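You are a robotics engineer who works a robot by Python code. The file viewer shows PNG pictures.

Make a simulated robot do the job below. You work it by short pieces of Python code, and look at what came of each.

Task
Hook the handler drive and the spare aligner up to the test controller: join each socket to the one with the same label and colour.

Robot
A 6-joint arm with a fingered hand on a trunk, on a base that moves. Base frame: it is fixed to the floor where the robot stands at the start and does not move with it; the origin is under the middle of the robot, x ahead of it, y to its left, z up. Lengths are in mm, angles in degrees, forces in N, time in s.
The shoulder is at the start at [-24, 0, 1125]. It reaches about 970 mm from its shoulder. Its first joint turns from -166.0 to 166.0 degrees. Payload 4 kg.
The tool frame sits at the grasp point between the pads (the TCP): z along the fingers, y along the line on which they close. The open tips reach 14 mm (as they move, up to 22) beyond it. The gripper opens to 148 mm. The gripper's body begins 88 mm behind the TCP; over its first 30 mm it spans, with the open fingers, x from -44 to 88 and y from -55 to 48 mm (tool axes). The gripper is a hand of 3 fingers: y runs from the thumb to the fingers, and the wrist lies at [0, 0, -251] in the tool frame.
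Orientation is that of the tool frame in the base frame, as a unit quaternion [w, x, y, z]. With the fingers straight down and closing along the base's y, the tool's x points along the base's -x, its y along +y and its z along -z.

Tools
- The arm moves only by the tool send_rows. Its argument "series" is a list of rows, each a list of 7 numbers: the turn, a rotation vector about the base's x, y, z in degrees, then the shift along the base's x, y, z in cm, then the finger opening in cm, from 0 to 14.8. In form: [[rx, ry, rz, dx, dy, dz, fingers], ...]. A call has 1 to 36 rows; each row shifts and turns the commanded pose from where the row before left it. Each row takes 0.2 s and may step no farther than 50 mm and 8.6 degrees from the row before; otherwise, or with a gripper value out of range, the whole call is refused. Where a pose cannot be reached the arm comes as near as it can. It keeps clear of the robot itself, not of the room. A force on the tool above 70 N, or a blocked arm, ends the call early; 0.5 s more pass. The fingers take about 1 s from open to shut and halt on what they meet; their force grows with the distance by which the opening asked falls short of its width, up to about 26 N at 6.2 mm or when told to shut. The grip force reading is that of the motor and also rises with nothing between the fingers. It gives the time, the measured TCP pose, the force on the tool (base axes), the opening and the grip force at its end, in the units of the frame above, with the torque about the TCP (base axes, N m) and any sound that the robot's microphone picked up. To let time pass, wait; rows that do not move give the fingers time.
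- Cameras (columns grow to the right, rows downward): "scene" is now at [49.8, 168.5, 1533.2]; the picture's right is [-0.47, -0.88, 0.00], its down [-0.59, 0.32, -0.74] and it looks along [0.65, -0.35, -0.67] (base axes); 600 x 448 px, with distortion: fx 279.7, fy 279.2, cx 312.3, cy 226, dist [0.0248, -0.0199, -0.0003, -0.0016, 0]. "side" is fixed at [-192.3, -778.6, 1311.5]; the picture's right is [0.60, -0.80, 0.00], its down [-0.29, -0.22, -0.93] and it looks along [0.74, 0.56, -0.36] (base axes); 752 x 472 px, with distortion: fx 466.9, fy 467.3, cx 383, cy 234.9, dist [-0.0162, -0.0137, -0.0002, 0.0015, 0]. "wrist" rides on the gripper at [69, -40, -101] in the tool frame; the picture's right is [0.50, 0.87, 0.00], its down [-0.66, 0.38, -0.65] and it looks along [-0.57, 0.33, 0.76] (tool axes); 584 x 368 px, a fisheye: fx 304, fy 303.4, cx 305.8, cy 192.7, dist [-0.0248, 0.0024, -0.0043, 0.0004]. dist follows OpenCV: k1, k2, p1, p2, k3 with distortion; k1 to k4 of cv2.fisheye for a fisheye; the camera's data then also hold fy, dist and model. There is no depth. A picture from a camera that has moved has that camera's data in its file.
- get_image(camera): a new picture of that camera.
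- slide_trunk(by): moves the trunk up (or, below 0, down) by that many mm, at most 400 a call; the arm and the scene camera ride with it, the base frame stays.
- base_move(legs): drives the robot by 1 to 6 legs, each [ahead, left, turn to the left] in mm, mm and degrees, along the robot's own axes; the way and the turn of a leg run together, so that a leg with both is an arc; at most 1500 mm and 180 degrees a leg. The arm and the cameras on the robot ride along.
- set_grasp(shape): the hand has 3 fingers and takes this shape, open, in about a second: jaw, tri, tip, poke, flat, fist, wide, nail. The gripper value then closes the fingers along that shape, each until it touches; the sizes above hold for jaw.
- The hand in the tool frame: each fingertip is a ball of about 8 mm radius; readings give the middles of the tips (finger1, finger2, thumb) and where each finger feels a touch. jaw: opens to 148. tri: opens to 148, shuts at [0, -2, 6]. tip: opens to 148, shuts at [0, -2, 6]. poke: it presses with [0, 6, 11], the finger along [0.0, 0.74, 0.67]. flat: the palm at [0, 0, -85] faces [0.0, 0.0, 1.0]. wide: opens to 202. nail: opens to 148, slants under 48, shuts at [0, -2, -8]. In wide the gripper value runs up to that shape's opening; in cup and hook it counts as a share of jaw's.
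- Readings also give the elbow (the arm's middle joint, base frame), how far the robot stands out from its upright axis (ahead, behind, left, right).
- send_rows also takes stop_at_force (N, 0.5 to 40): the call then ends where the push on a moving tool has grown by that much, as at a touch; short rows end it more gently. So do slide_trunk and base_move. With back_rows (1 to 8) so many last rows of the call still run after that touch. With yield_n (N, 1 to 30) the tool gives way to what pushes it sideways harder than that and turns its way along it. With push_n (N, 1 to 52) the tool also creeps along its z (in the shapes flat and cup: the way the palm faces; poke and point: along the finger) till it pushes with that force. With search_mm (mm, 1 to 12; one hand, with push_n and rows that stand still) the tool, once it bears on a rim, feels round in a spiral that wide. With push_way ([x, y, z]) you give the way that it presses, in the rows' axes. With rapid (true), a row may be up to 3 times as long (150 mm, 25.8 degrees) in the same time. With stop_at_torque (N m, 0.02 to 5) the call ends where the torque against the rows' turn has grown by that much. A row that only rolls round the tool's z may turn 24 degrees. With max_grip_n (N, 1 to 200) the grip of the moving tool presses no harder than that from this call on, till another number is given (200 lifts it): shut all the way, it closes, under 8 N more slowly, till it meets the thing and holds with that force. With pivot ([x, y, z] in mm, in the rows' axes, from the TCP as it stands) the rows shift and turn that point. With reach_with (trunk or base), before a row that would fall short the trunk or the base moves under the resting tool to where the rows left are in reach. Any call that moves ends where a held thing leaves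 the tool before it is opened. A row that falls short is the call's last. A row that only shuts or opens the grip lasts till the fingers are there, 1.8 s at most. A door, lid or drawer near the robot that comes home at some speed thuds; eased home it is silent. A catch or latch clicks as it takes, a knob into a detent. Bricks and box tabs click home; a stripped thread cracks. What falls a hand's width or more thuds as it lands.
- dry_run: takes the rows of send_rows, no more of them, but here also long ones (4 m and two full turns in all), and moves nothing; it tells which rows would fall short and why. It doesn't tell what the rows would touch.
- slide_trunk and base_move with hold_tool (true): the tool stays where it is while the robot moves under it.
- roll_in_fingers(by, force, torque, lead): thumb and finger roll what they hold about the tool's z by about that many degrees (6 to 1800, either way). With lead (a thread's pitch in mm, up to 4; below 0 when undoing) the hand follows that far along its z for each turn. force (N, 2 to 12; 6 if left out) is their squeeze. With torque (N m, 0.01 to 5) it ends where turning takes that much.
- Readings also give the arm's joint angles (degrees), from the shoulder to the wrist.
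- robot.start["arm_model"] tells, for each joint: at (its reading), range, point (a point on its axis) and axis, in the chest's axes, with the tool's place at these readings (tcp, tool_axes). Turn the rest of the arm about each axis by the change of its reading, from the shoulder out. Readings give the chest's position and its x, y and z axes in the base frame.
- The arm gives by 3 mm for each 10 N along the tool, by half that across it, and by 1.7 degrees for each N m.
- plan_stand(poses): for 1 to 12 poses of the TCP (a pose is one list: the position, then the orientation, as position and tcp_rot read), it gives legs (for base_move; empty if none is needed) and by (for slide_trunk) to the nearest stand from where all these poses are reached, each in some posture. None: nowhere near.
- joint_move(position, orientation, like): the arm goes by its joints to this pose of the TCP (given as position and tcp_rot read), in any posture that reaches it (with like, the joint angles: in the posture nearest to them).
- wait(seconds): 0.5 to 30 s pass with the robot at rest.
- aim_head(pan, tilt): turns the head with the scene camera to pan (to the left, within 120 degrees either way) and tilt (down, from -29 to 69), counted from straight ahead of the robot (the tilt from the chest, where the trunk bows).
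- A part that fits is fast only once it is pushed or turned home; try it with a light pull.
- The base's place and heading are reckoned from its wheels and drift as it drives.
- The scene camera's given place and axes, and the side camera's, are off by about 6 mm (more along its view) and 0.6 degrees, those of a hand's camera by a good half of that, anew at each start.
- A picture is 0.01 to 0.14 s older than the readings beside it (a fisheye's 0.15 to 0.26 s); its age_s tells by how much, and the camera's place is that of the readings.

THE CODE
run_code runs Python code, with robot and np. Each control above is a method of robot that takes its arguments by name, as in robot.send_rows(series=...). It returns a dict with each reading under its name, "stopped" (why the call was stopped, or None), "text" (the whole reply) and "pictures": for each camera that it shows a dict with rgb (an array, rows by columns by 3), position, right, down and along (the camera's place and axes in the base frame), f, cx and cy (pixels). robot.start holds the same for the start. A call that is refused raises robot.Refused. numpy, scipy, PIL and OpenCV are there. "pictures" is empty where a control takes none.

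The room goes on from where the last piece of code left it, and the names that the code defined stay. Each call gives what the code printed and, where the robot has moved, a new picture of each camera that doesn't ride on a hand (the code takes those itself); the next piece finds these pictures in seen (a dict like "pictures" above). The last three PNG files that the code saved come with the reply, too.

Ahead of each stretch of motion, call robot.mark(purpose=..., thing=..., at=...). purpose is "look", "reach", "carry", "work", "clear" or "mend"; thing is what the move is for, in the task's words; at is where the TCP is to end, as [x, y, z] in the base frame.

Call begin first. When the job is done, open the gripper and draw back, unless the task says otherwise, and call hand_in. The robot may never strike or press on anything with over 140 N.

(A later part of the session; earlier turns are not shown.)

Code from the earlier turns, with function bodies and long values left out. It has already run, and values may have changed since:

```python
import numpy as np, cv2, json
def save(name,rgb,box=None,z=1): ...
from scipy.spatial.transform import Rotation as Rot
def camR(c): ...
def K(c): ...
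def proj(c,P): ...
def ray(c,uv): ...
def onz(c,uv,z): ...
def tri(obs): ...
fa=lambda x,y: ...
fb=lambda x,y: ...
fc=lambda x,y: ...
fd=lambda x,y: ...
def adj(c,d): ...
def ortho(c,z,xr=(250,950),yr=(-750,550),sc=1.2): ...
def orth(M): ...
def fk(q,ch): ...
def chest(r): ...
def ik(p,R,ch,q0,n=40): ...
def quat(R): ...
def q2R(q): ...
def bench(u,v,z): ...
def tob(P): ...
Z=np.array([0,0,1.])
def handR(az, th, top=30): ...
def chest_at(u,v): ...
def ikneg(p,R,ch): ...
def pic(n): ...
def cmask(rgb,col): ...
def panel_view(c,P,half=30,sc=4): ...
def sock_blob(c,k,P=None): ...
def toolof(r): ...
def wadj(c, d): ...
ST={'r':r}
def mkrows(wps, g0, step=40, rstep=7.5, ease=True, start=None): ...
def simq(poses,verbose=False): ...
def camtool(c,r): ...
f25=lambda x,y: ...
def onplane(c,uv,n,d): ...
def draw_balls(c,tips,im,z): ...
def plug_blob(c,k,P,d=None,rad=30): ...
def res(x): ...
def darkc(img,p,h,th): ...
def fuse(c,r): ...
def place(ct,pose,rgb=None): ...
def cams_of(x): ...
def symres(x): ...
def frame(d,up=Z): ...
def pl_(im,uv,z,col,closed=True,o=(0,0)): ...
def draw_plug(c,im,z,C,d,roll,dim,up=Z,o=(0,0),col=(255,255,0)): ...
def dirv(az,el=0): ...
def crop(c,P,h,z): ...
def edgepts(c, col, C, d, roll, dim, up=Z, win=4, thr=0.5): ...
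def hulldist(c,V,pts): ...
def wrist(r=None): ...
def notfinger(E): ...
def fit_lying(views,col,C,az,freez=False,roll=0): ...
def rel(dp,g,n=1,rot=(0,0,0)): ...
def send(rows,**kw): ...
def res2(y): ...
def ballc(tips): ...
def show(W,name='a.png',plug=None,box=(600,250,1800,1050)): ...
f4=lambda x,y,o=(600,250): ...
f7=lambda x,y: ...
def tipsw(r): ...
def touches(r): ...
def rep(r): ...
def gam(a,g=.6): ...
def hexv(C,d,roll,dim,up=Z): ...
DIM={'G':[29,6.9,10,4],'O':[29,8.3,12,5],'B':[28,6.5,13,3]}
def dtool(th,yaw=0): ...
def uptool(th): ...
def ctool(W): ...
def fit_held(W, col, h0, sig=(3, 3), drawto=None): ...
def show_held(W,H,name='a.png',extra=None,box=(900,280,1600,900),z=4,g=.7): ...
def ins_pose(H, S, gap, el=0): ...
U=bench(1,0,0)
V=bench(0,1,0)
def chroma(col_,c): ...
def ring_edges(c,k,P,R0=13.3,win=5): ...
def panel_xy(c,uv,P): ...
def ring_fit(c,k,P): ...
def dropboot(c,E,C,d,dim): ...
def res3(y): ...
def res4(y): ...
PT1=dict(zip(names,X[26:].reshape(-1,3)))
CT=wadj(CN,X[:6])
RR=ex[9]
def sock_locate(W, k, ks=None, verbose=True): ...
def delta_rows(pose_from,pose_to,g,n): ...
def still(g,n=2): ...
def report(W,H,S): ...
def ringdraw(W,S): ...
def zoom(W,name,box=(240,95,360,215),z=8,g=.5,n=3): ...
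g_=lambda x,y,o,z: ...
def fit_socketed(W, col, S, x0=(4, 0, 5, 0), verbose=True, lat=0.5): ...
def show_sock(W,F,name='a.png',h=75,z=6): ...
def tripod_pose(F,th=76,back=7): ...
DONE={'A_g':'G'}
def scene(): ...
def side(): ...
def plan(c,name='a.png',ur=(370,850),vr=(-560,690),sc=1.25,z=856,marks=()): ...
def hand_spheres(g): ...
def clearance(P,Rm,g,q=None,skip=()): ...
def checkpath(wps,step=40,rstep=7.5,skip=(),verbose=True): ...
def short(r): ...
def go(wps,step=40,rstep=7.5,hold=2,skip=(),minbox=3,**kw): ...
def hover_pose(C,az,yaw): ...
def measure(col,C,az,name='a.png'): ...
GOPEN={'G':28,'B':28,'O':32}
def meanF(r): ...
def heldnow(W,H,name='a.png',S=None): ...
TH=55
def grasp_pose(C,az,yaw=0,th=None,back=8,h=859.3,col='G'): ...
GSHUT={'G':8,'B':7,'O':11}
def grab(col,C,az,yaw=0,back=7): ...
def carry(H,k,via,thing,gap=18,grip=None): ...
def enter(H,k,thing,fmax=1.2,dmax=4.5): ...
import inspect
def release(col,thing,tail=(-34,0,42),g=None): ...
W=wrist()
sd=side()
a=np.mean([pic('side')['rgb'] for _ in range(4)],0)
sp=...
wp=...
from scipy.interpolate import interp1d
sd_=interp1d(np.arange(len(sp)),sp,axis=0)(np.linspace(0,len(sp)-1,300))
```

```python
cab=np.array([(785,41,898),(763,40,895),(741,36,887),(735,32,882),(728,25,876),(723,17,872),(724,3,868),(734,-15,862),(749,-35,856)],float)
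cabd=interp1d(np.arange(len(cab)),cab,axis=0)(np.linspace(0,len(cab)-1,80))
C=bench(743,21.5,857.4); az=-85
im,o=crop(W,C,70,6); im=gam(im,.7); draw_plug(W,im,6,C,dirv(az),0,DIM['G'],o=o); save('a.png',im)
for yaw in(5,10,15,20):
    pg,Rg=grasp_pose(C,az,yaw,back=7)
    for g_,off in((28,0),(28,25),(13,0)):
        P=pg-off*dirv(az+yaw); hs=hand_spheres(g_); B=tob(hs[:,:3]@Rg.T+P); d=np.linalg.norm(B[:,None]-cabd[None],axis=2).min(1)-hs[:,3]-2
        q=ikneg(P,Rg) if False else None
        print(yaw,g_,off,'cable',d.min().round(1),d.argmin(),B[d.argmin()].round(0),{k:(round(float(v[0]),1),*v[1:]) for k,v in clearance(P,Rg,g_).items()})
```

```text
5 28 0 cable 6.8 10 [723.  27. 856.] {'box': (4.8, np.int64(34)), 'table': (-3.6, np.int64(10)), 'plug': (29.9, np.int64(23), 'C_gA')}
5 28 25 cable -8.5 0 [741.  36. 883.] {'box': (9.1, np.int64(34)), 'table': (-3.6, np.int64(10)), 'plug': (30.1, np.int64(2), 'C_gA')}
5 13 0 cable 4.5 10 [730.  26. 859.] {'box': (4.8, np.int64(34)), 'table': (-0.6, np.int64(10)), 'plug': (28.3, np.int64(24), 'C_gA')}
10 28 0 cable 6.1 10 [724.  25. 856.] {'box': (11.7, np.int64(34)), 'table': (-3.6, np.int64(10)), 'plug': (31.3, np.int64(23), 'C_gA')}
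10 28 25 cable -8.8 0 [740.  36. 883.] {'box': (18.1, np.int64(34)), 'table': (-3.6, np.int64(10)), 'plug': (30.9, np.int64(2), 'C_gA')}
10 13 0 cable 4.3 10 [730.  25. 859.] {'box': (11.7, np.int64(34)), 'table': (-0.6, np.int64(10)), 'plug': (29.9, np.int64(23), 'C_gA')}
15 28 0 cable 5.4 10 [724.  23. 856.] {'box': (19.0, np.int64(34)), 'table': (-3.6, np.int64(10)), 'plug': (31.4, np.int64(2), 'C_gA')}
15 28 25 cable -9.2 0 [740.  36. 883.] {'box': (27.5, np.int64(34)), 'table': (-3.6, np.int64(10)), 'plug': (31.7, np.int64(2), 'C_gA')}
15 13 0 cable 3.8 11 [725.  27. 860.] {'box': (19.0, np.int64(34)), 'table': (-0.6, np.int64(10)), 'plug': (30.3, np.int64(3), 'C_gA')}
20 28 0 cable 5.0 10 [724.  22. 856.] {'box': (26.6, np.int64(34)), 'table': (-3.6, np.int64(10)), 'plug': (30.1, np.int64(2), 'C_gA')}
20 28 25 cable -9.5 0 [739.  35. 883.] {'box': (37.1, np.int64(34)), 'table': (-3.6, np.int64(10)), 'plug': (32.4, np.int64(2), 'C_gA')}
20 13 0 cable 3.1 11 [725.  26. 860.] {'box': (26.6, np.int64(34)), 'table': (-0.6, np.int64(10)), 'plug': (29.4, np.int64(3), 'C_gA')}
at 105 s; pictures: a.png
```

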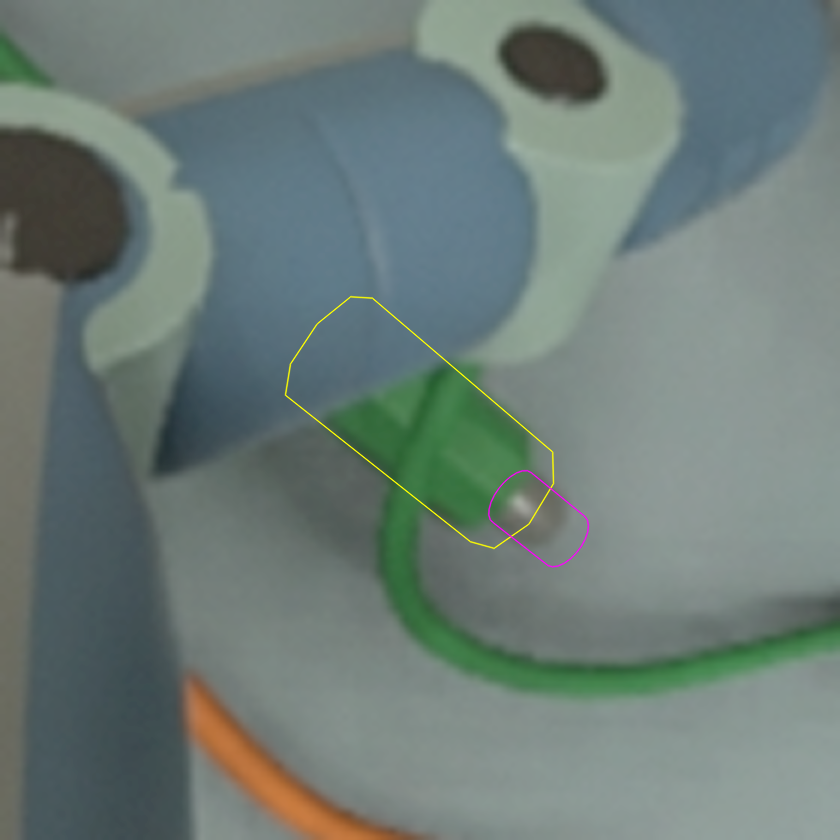

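```python
C=bench(742.5,25.5,857.4); az=-85; yaw=11
pg,Rg=grasp_pose(C,az,yaw,back=7); ph=pg-36*dirv(az+5)+9*Z
robot.mark(purpose='reach',thing='green TURN lead, controller end',at=[float(a) for a in pg])
r=go([(bench(735,75,925),handR(-50,55),28),(ph,Rg,28)],step=36,rstep=8)
W=wrist(); save('c.png',W['rgb'],None,2)
im,o=crop(W,C,70,6); im=gam(im,.7); draw_plug(W,im,6,C,dirv(az),0,DIM['G'],o=o); save('b.png',im)
C2,az2=measure('G',C,az)
```

```text
11 rows {'box': (19.9, 'row', 10, np.int64(34)), 'table': (5.4, 'row', 10, np.int64(10)), 'plug': (31.8, 'row', 9, np.int64(0), 'C_gA')} J4 6.0 112.0 J5 -42.0 J6 28.0 58.0 maxstep 16.0
t 108.1 TCP [737.7  67.  877.6] F [ 0.7  0.5 -0.2] gap 29.1 grip 0.0 ['mean force: [0.24, -0.1, 0.36]'] 
plug [743.   24.8 857.4] -86.3 moved [ 0.5 -0.7 -0. ] n 78 res 0.3
at 108 s; pictures: scene, side, c.png, b.png, a.png
```

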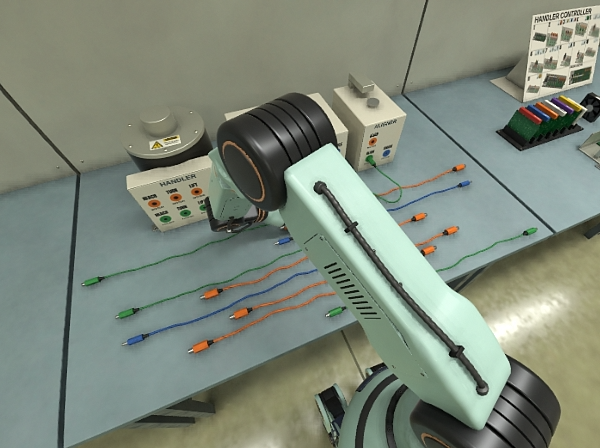

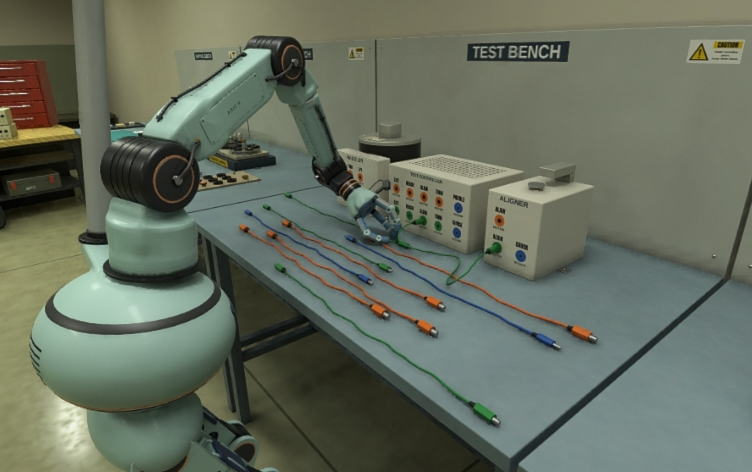

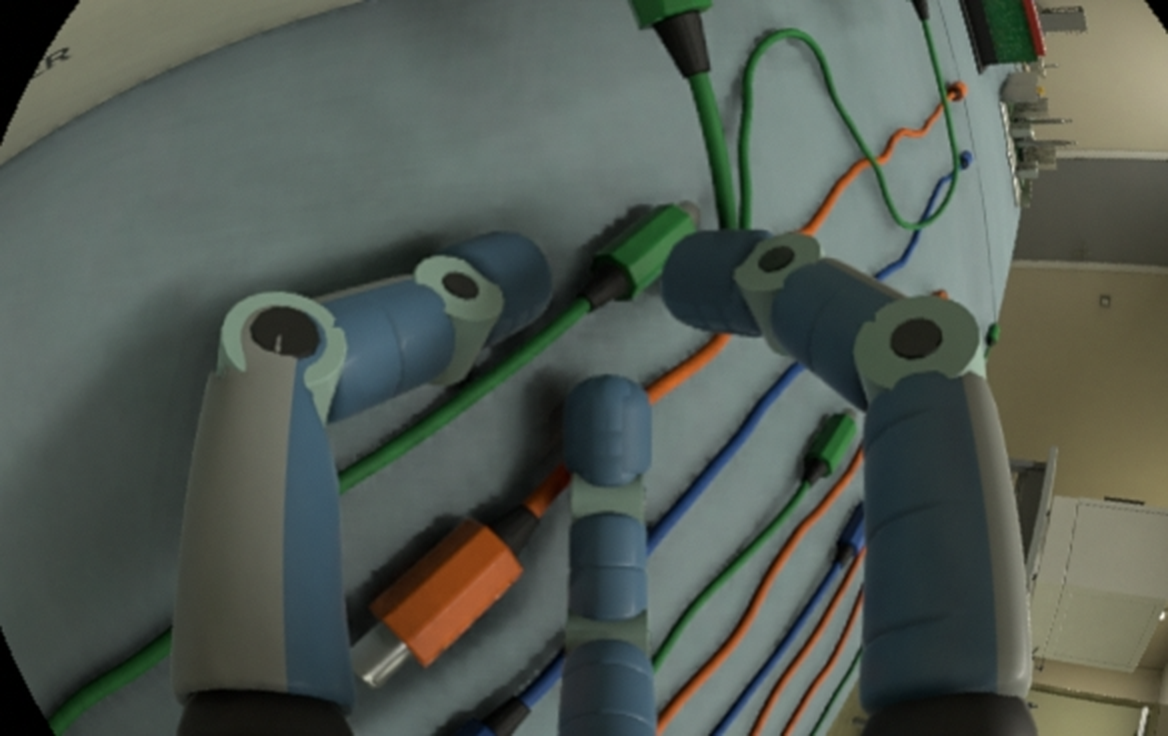

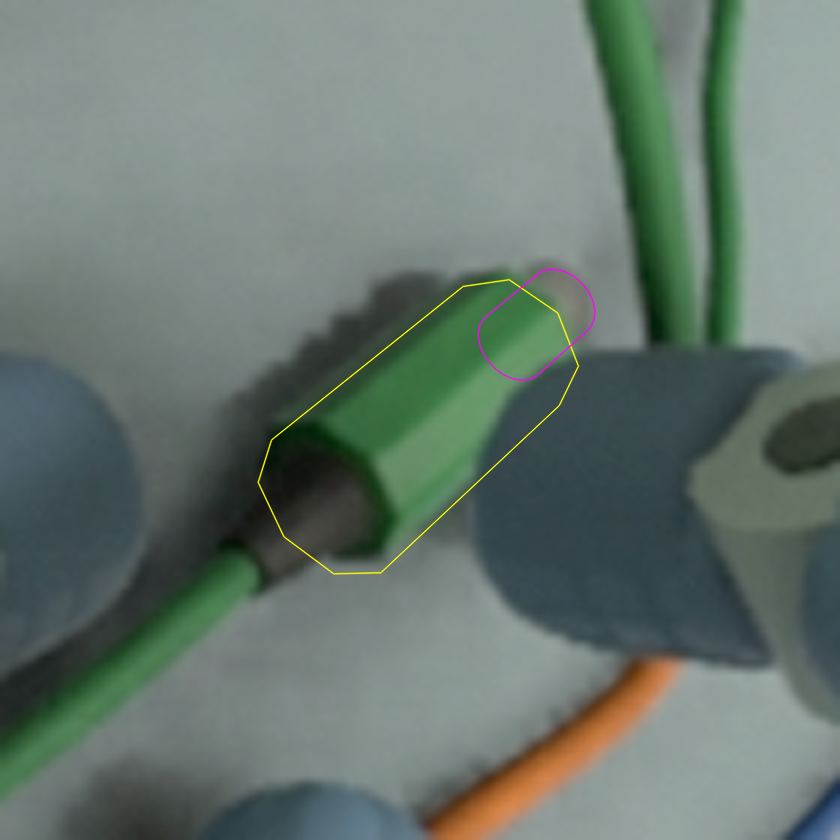

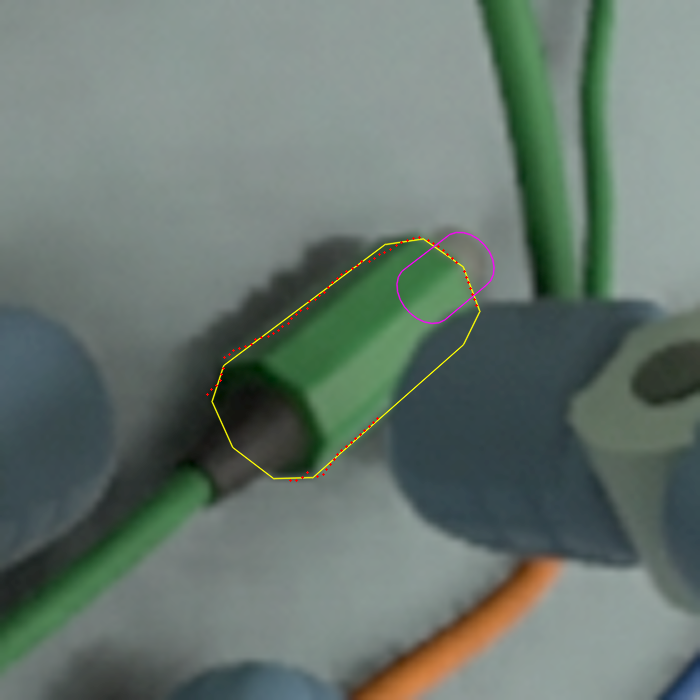

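```python
def grab(col,C,az,yaw=0,back=7,low=False):
    g=GOPEN[col]; pg,Rg=grasp_pose(C,az,yaw,col=col,back=back); p0,R0=ST['pose']; d=pg+Z*0.6-p0
    rv=np.degrees(Rot.from_matrix(Rg@R0.T).as_rotvec()); n=1 if np.linalg.norm(rv)<9 else 2
    if low: rows=rel(np.r_[d[:2]*.2,d[2]*.7],g,n,rv*.8)+rel(np.r_[d[:2]*.6,0],g,2,rv*.2)+rel(np.r_[d[:2]*.2,0],g,1)+rel((0,0,d[2]*.3),g,1)
    else: rows=rel(np.r_[d[:2]*.75,d[2]*.35],g,n,rv*.8)+rel(np.r_[d[:2]*.25,d[2]*.35],g,1,rv*.2)+rel((0,0,d[2]*.3),g,2)
    r=send(rows+still(g,2))
    for i in range(3):
        Fz=meanF(r)[2]
        if Fz>1.2: break
        r=send(rel(-Z*1.5,g,1)+still(g,2))
    rep(r)
    dz=float(np.clip(-2.2-(3.3-Fz)/1.7,-3.6,1))
    r=send(rel(Z*dz*.6,GSHUT[col])+rel(Z*dz*.4,GSHUT[col])+still(GSHUT[col],3),max_grip_n=3); rep(r)
    W=wrist(); H=fit_held(W,col,[back+2,0,-2.5,TH,-yaw*.7,0],sig=(2,6)); show_held(W,H,'a.png'); ST['H']=H; save('c.png',W['rgb'],None,2)
    return H
H=grab('G',C2,az2,9,low=True)
```

```text
t 110.0 TCP [741.8  32.9 870.8] F [-0.   2.7  5. ] gap 27.3 grip 0.0 ['mean force: [-0.3, 2.47, 4.82]'] 
  tips [[744.6, 15.6, 884.9], [723.6, 29.2, 859.5], [758.9, 38.4, 859.5]] touch rel [None, None, [-0.0, -4.6, -10.6]]
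t 111.5 TCP [739.9  33.1 868.4] F [-0.6  0.6  1. ] gap 14.6 grip 2.8 ['mean force: [-0.46, 0.53, 1.28]'] 
  tips [[742.8, 25.4, 873.6], [727.2, 29.1, 861.6], [752.3, 36.1, 859.5]] touch rel [None, [6.2, 0.7, -0.3], [-6.4, -1.5, -1.6]]
held [ 7.2  1.3 -2.5 54.8 -6.3 -2.2] n 26 res 0.53
at 112 s; pictures: scene, side, a.png, c.png
```

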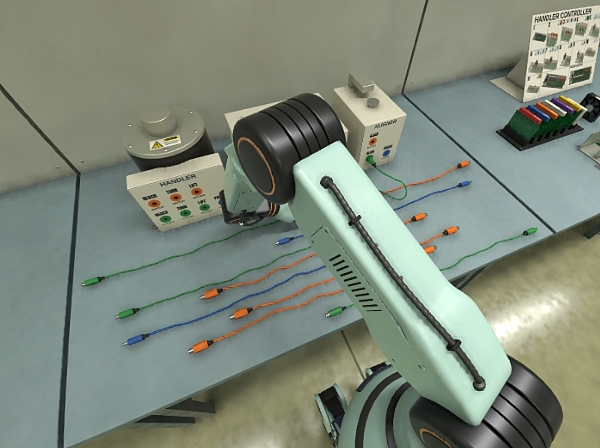

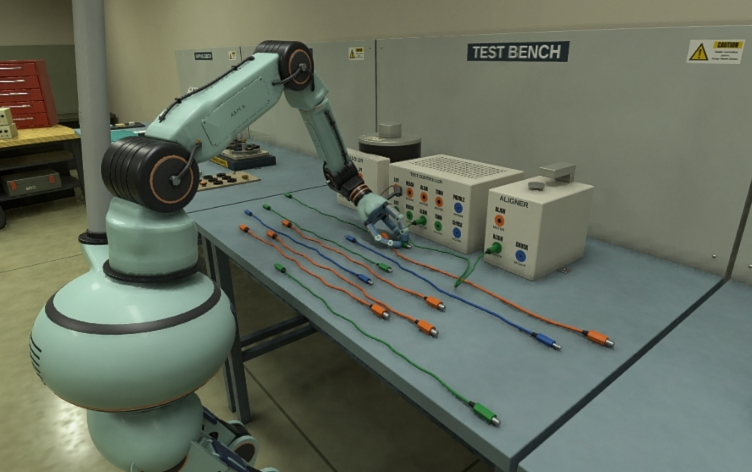

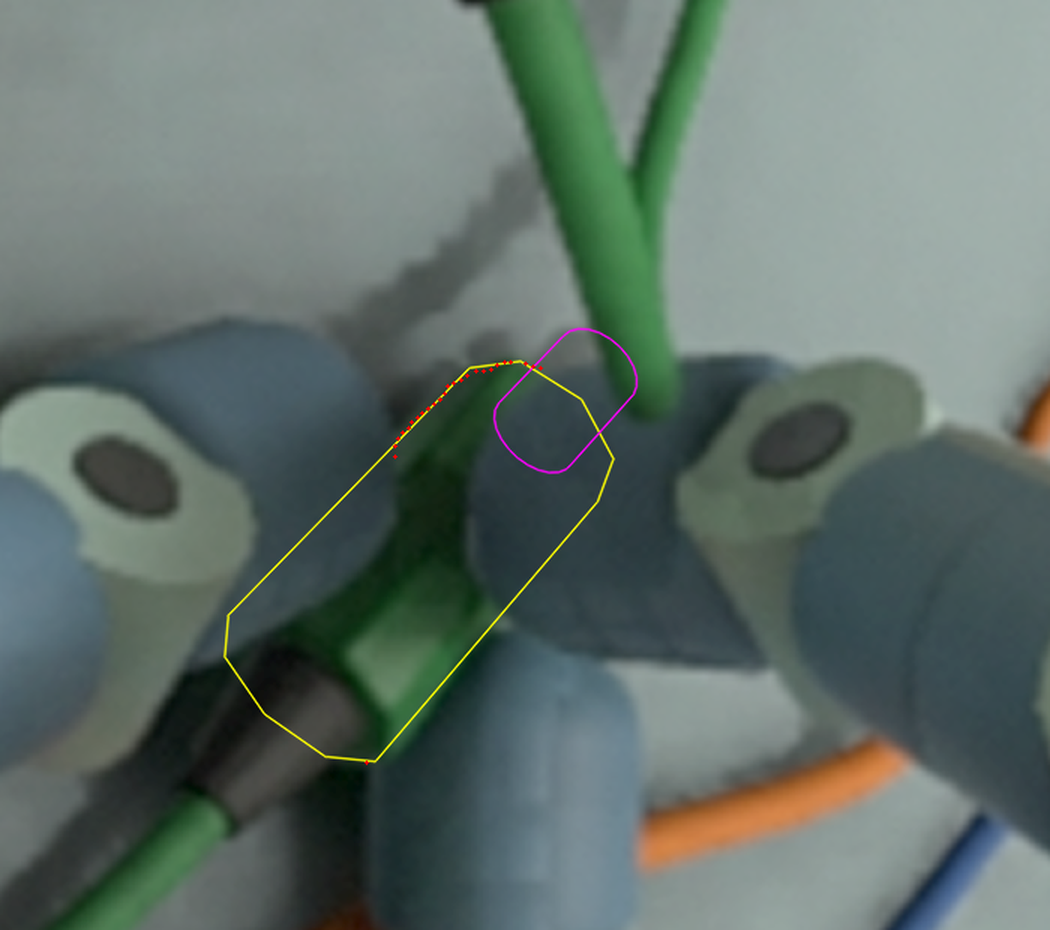

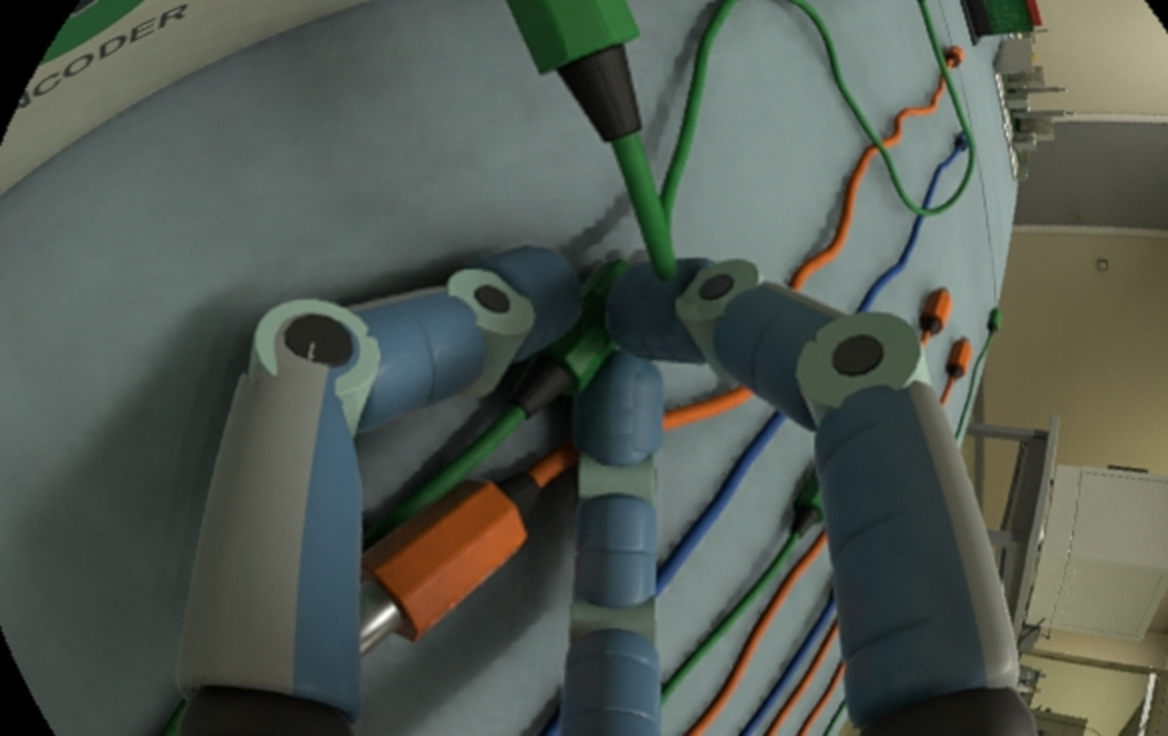

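```python
sd=side(); a=np.mean([pic('side')['rgb'] for _ in range(4)],0); save('a.png',gam(a,.7),(330,180,490,290),6)
a=np.mean([pic('scene')['rgb'] for _ in range(4)],0); save('b.png',gam(a,.7),(200,170,340,270),6)
W=wrist(); zoom(W,'c.png',(150,150,400,368),4,.6)
plan(sd,'d.png',(370,850),(-560,690),1.0)
```

```text
at 112 s; pictures: b.png, c.png, d.png
```

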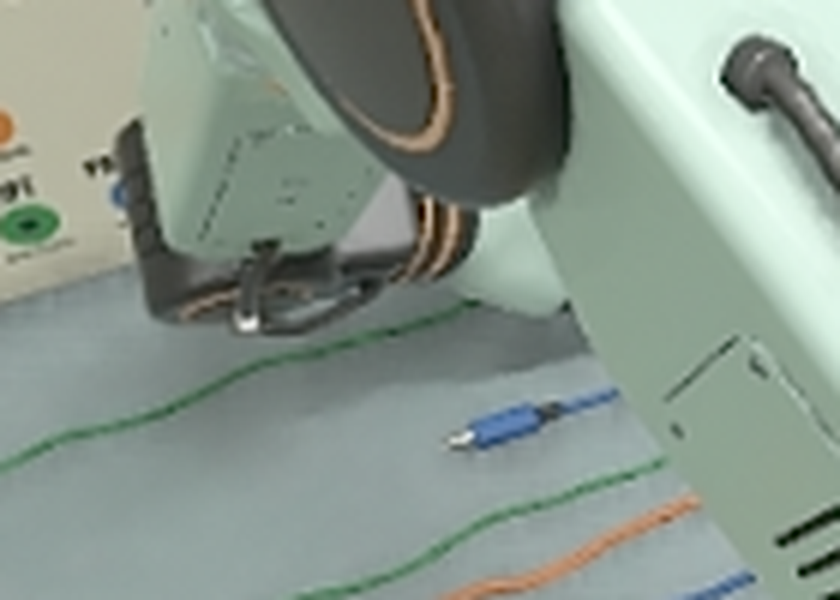

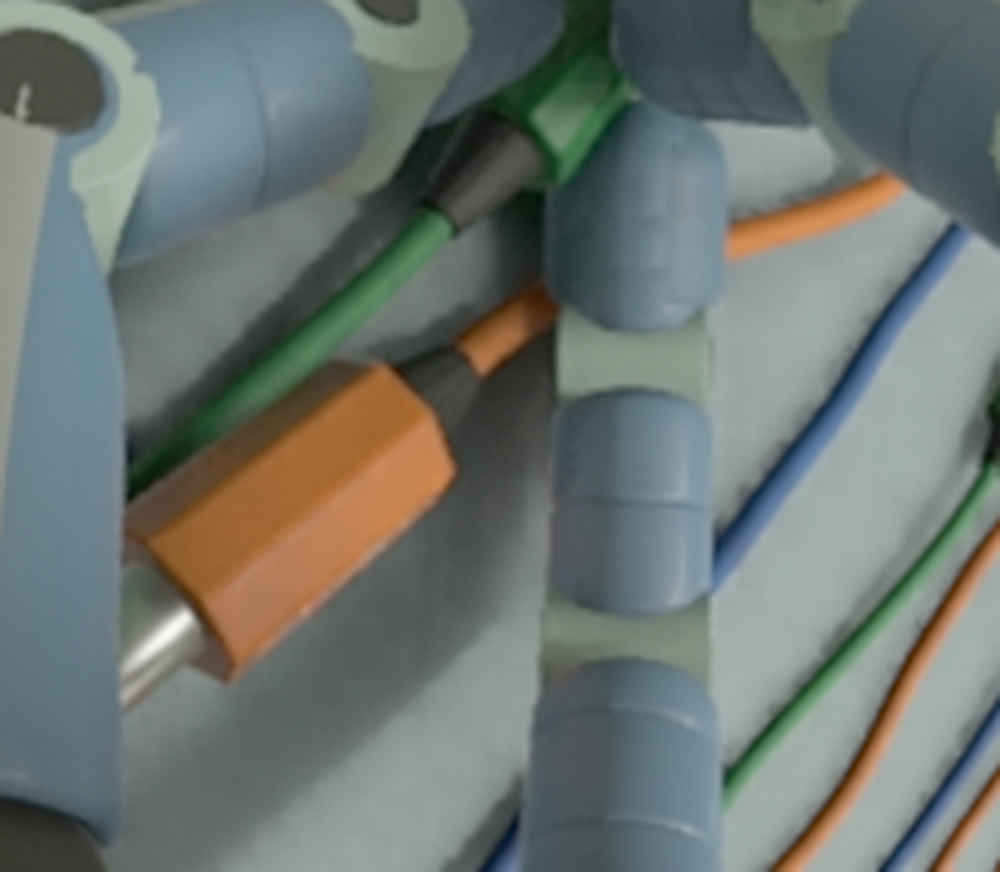

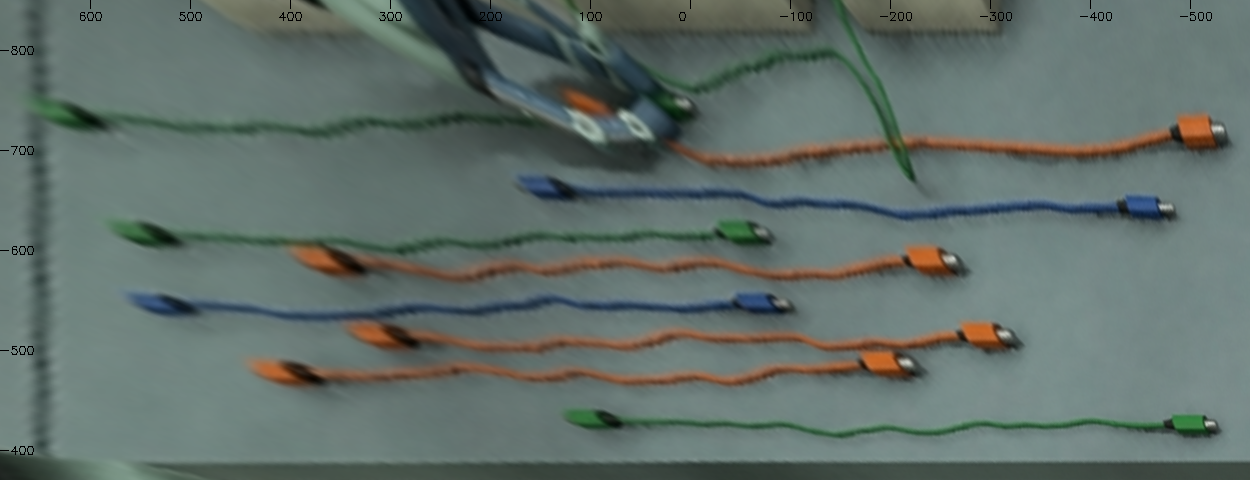

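```python
H,S=carry(H,'C_gT',[(bench(738,10,905),handR(-40,55))],'green TURN lead, controller end',grip=7)
```

```text
14 rows {'box': (9.8, 'row', 0, np.int64(34)), 'table': (19.6, 'row', 0, np.int64(20)), 'plug': (17.6, 'row', 1, np.int64(23), 'C_gA')} J4 -25.0 113.0 J5 -42.0 J6 25.0 69.0 maxstep 13.0
t 115.2 TCP [779.  -17.6 909.6] F [ 0.5 -0.4 -0.8] gap 9.5 grip 2.9 ['mean force: [-0.32, 0.2, -0.21]'] 
  tips [[784.8, -16.6, 913.1], [783.6, -28.4, 902.4], [779.0, -4.8, 900.0]] touch rel [None, [-1.0, 4.0, -0.7], [-0.1, -7.1, -2.4]]
rings [('C_bP', 33), ('C_gA', 25), ('C_oT', 60), ('C_gT', 47)] shift [0.  0.7 1.9] socket [826.9 -14.7 899.9]
held [ 6.2  0.1 -3.3 54.8 -2.5  1.3] n 23 res 0.33
tip-socket [-14.6   0.9  -1.9] axis [57.1  4.2 -0.1]
at 115 s; pictures: scene, side, a.png, b.png
```

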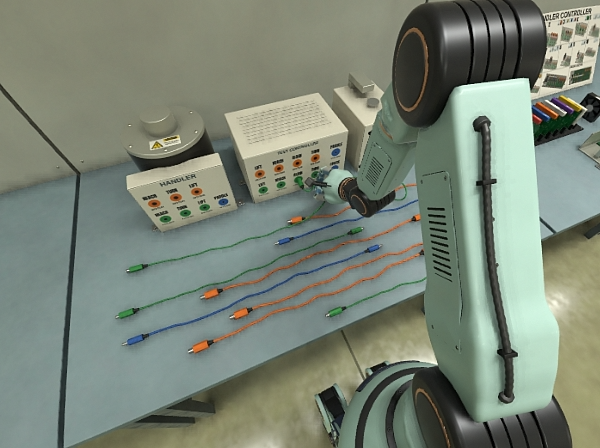

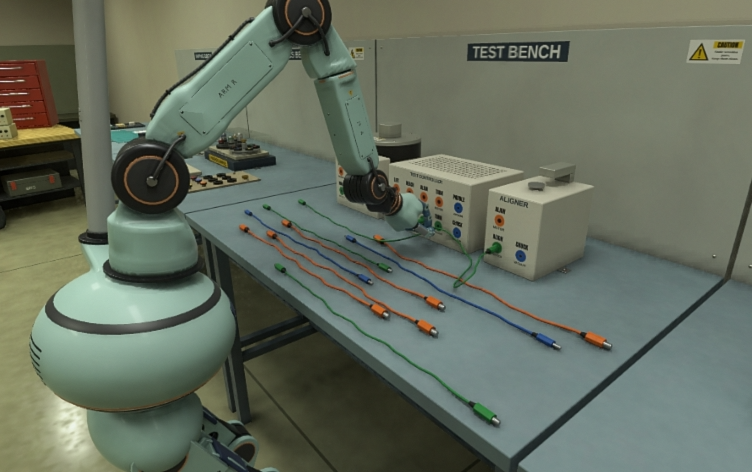

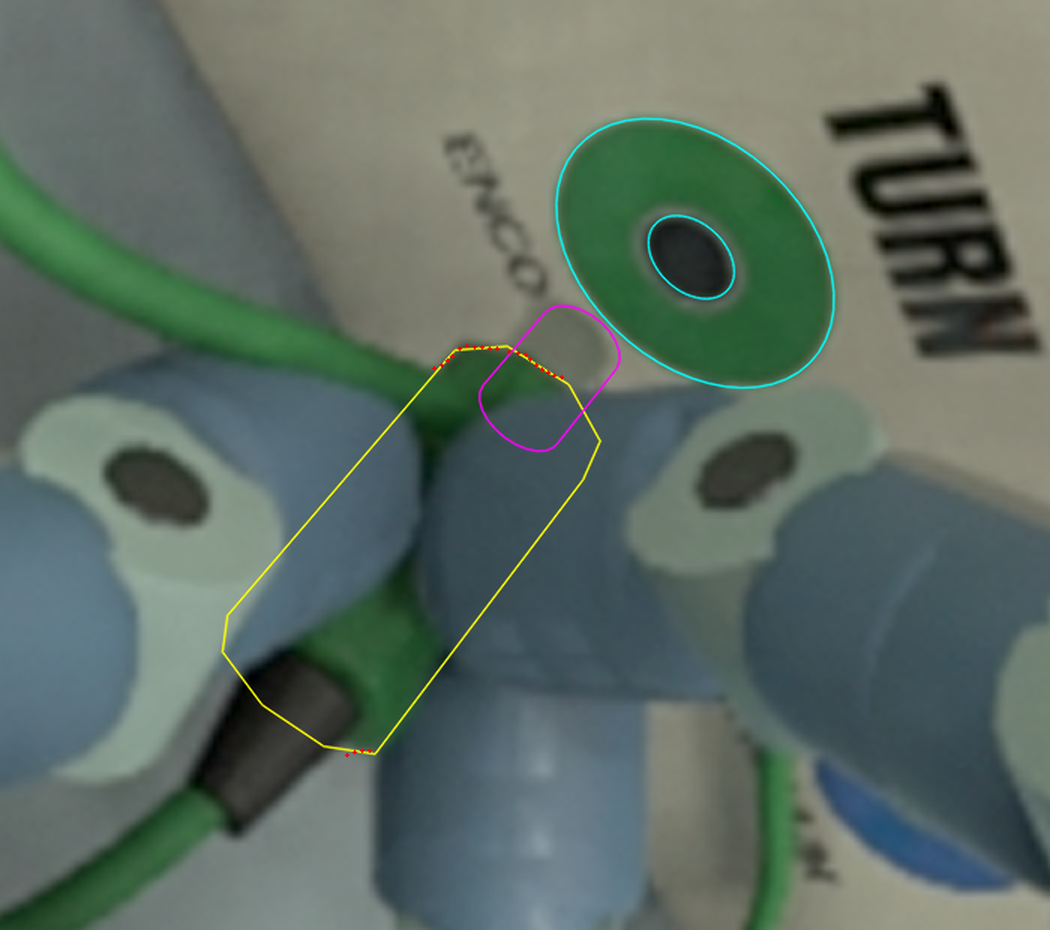

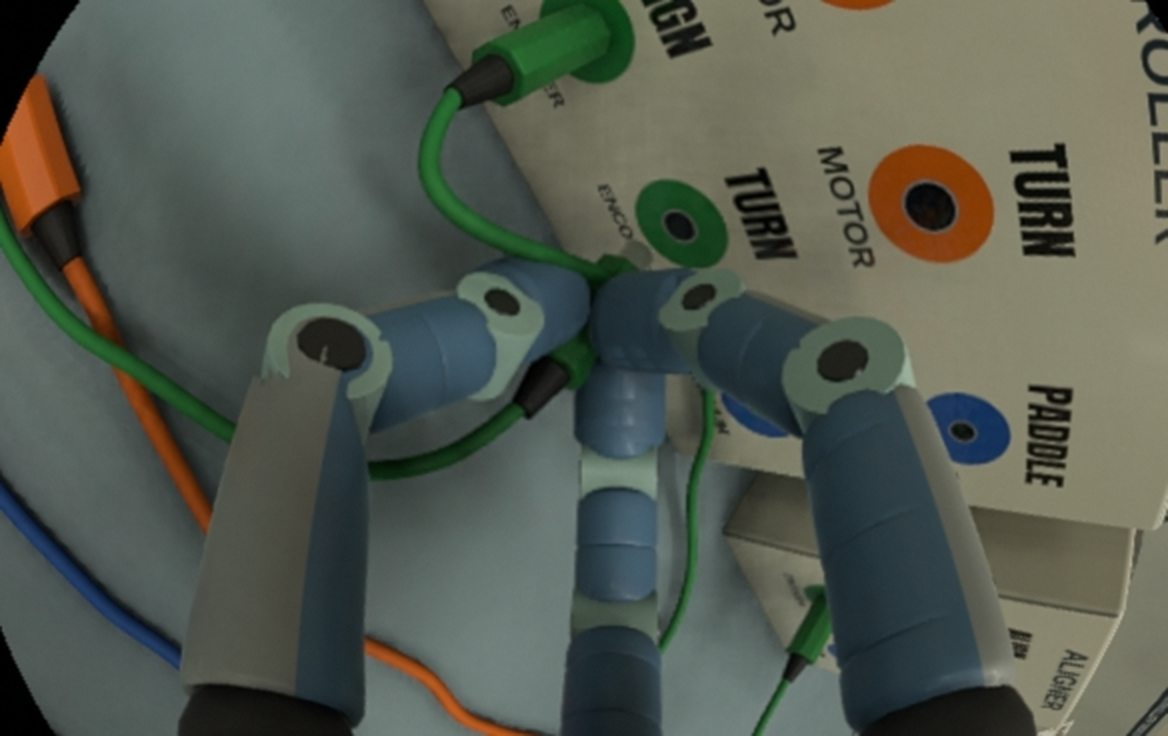

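```python
print(ST['r']['fingertips'])
W=wrist(); zoom(W,'a.png',(285,105,345,165),15,.8,n=6)
```

```text
[[5.6, 2.8, 2.8], [-9.0, 7.7, 6.9], [0.4, -14.5, 6.8]]
at 115 s; pictures: a.png
```

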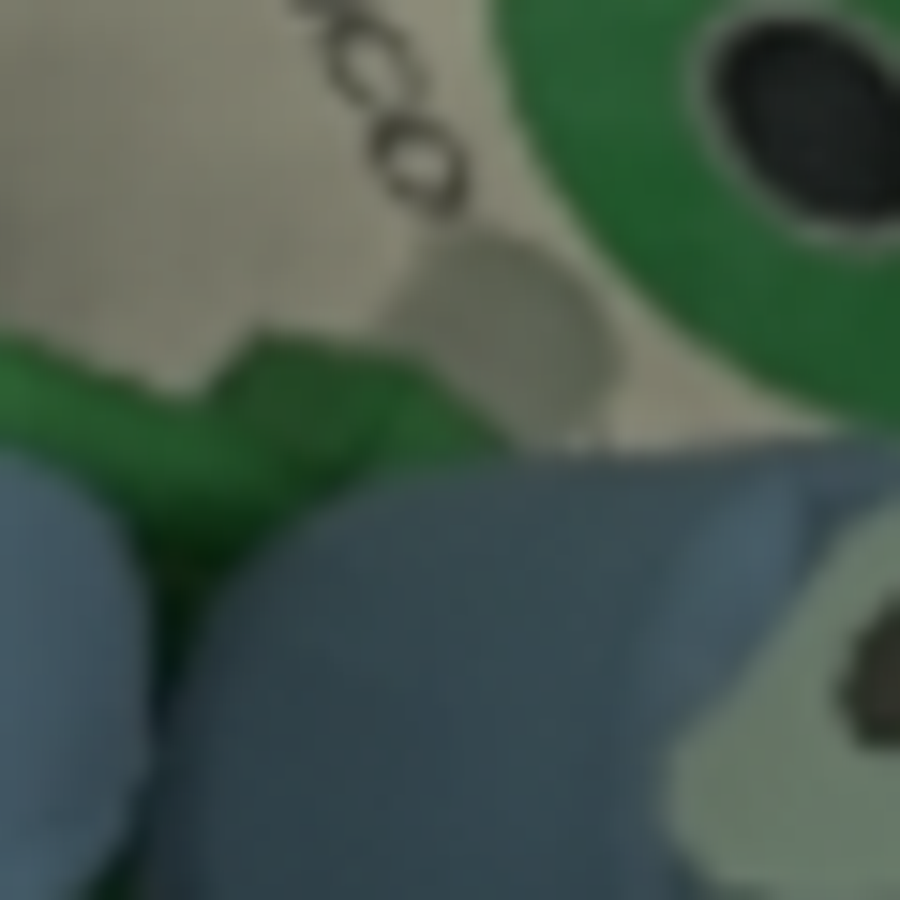

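```python
from scipy.ndimage import map_coordinates, gaussian_filter
def avgW(W,n=3):
    W=dict(W); W['rgb']=np.mean([W['rgb']]+[pic('wrist')['rgb'] for _ in range(n)],0).round().astype(np.uint8); return W
def pin_outline(H,tip=None):
    dim=DIM[H['col']]; tip=H['tip'] if tip is None else tip; d,a,b=frame(H['d'],uptool(52)); an=np.linspace(0,2*np.pi,48,endpoint=False); ring=dim[3]*(np.cos(an)[:,None]*a+np.sin(an)[:,None]*b)
    hull=cv2.convexHull(proj(CT,np.vstack([tip+ring,tip+ring-d*dim[2]])).astype(np.float32))[:,0].astype(float); cen=hull.mean(0); P=[];N=[]
    for p,q in zip(hull,np.roll(hull,-1,0)):
        L=np.linalg.norm(q-p); n=np.array([q[1]-p[1],p[0]-q[0]])/L; n*=np.sign(n@(p-cen))
        for t in np.arange(L/2%.8,L,.8): P.append(p+(q-p)*t/L); N.append(n)
    P=np.array(P);N=np.array(N); k=hulldist(CT,hexv(H['C'],H['d'],H['h'][5],dim,uptool(52)),P)>2; return P[k],N[k]
def pin_refine(W,H,name='a.png',S=None,rng=3.5):
    img=W['rgb'].astype(float); P,N=pin_outline(H); at=lambda xy:np.stack([map_coordinates(img[...,j],[xy[:,1],xy[:,0]],order=1) for j in range(3)],1)
    fing=lambda o:(o[:,2]-o[:,0])/(o.sum(1)+30)>0.07
    best=[]
    for dx in np.arange(-rng,rng+.01,.25):
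        for dy in np.arange(-rng,rng+.01,.25):
            Q=P+[dx,dy]; i,o=at(Q-N*1.1),at(Q+N*1.1); sat=(i.max(1)-i.min(1))/(i.max(1)+10)
            s=np.sqrt(np.minimum(np.linalg.norm(i-o,axis=1),70))*np.clip((.42-sat)/.15,0,1)*(i.max(1)>50)*~fing(i)
            best.append((s.mean()-.012*(dx*dx+dy*dy),dx,dy))
    sc,dx,dy=max(best); uv=proj(CT,H['tip'])[0]+[dx,dy]; rr=ray(CT,uv)[0]; t=((H['tip']-CT['position'])@H['d'])/(rr@H['d'])
    t0=np.linalg.norm(H['tip']-CT['position']); H=dict(H); H['tip0']=H['tip']; H['tip']=CT['position']+rr*t0
    print('pin shift px',dx,dy,'score',round(sc,2))
    z=12; c=uv.astype(int); o=c-[40,35]; im=gam(cv2.resize(W['rgb'][o[1]:o[1]+75,o[0]:o[0]+80],None,fx=z,fy=z,interpolation=cv2.INTER_CUBIC),.7)
    pl_(im,cv2.convexHull(proj(CT,hexv(H['C'],H['d'],H['h'][5],DIM[H['col']],uptool(52))).astype(np.float32))[:,0],z,(255,255,0),o=o)
    for q in P+[dx,dy]: cv2.circle(im,tuple(np.round((q-o+.5)*z-.5).astype(int).tolist()),2,(255,0,255),-1)
    if S is not None:
        an=np.linspace(0,2*np.pi,50)
        for rad in(RR,DIM[H['col']][3]): pl_(im,proj(W,S+rad*(np.cos(an)[:,None]*V+np.sin(an)[:,None]*Z)),z,(0,255,255),o=o)
    save(name,im); return H
W=avgW(wrist()); S=sock_locate(W,'C_gT'); H=fit_held(W,'G',H['h']*[1,0,1,1,1,0],sig=(2.5,3)); report(W,H,S); H=pin_refine(W,H,S=S); report(W,H,S)
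```

```text
rings [('C_bP', 30), ('C_gA', 22), ('C_oT', 60), ('C_gT', 46)] shift [0.  0.7 1.9] socket [826.9 -14.7 899.9]
held [ 6.2  0.  -3.4 54.5 -2.3  1.2] n 23 res 0.31
tip-socket [-14.6   1.   -1.9] axis [57.1  4.4  0.2]
pin shift px -0.25 -3.0 score 5.91
tip-socket [-13.9   2.3  -1.8] axis [57.1  4.4  0.2]
at 115 s; pictures: a.png
```

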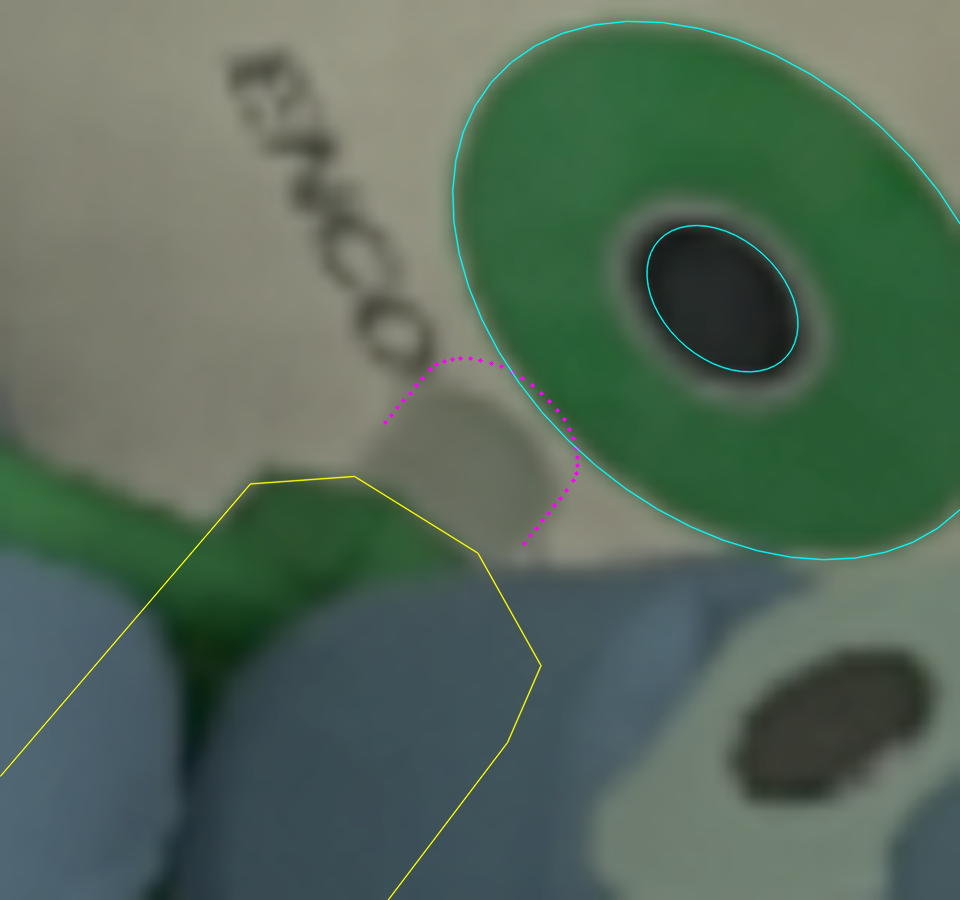

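```python
src=inspect.getsource(pin_refine).replace("s=np.sqrt(np.minimum(np.linalg.norm(i-o,axis=1),70))*","i2=at(Q-N*3.6); s=(np.sqrt(np.minimum(np.linalg.norm(i-o,axis=1),70))-.8*np.sqrt(np.minimum(np.linalg.norm(i-i2,axis=1),70)))*").replace("-.012*","-.01*")
import linecache
def define(src):
    fn='<def%d>'%len(linecache.cache); linecache.cache[fn]=(len(src),None,src.splitlines(True),fn); exec(compile(src,fn,'exec'),globals())
define(src)
H=fit_held(W,'G',H['h']*[1,0,1,1,1,0],sig=(2.5,3)); report(W,H,S); H=pin_refine(W,H,S=S); report(W,H,S)
```

```text
held [ 6.1  0.  -3.4 54.3 -2.2  1.1] n 23 res 0.31
tip-socket [-14.6   1.   -1.8] axis [57.1  4.4  0.4]
pin shift px -2.0 -0.75 score 4.08
tip-socket [-14.9   1.7  -2.5] axis [57.1  4.4  0.4]
at 115 s; pictures: a.png
```

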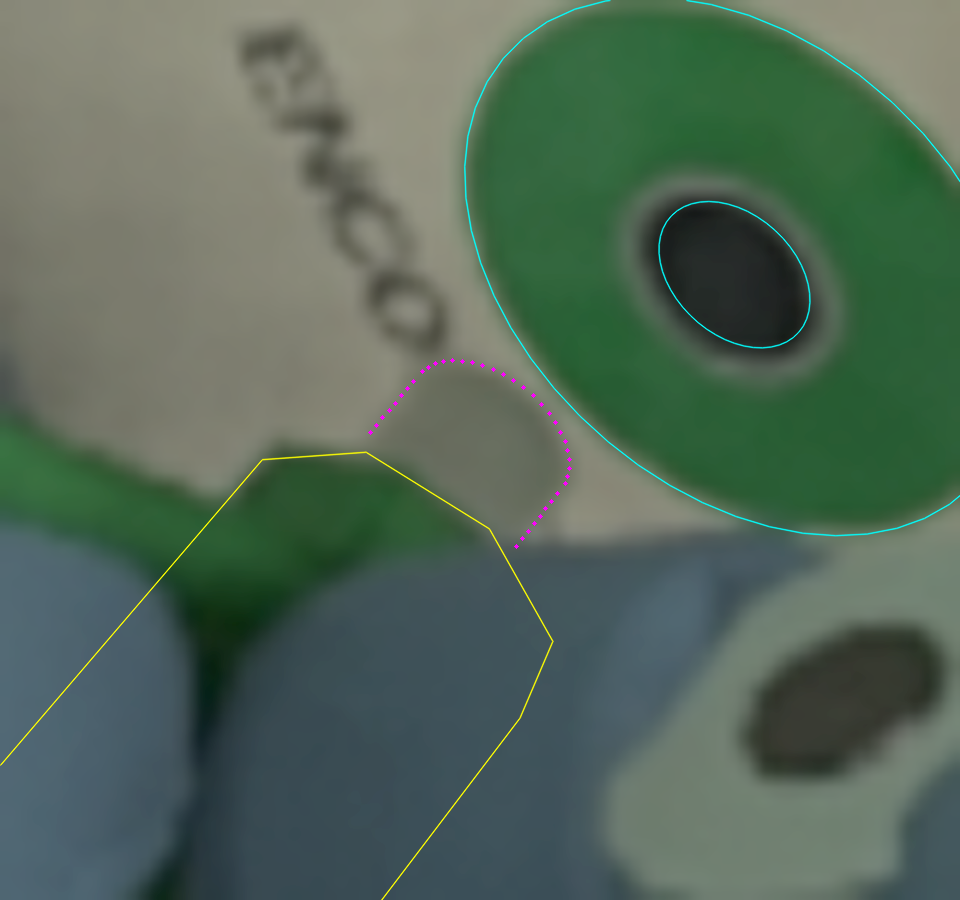

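```python
BIAS=bench(0,1.1,.8)
def look(H,k,name='a.png',sig=(2.5,3)):
    W=avgW(wrist()); S=sock_locate(W,k); H=fit_held(W,H['col'],H['h']*[1,0,1,1,1,0],sig=sig); report(W,H,S); H=pin_refine(W,H,name,S=S); report(W,H,S)
    ST.update(W=W,S=S,H=H); return H,S
def enter(H,k,thing,dep=1.2,g=None):
    g=GSHUT[H['col']] if g is None else g; W=ST['W']; S=ST['S']+BIAS
    robot.mark(purpose='work',thing=thing,at=[float(a) for a in ins_pose(H,S,-DIM[H['col']][2])[0]])
    r=send(delta_rows(W['pose'],ins_pose(H,S,3),g,2)+rel(U*(3+dep),g,3)+still(g,3)); rep(r); print('F',tob(meanF(r)))
    return look(H,k)
H,S=enter(H,'C_gT','green TURN lead, controller end')
```

```text
t 117.4 TCP [792.8 -13.5 913.5] F [-5.   0.7  0.7] gap 7.4 grip 1.2 ['mean force: [-3.96, 1.33, -0.04]'] 
  tips [[798.0, -13.2, 914.8], [796.5, -24.6, 906.4], [793.4, -2.0, 904.8]] touch rel [None, [-0.9, 4.6, -2.2], [0.1, -5.4, -2.1]]
F [-4.2  0.3 -0. ]
rings [('C_gA', 31), ('C_oT', 60), ('C_gT', 30)] shift [-1.5  1.2  1.2] socket [825.4 -14.1 899.2]
held [ 6.1  0.1 -5.8 55.4  0.2 -1.6] n 13 res 0.34
tip-socket [-1.   1.  -0.4] axis [57.3  2.1 -1.1]
pin shift px -2.0 1.5 score 1.78
tip-socket [-1.9  0.8 -1.2] axis [57.3  2.1 -1.1]
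at 117 s; pictures: scene, side, a.png
```

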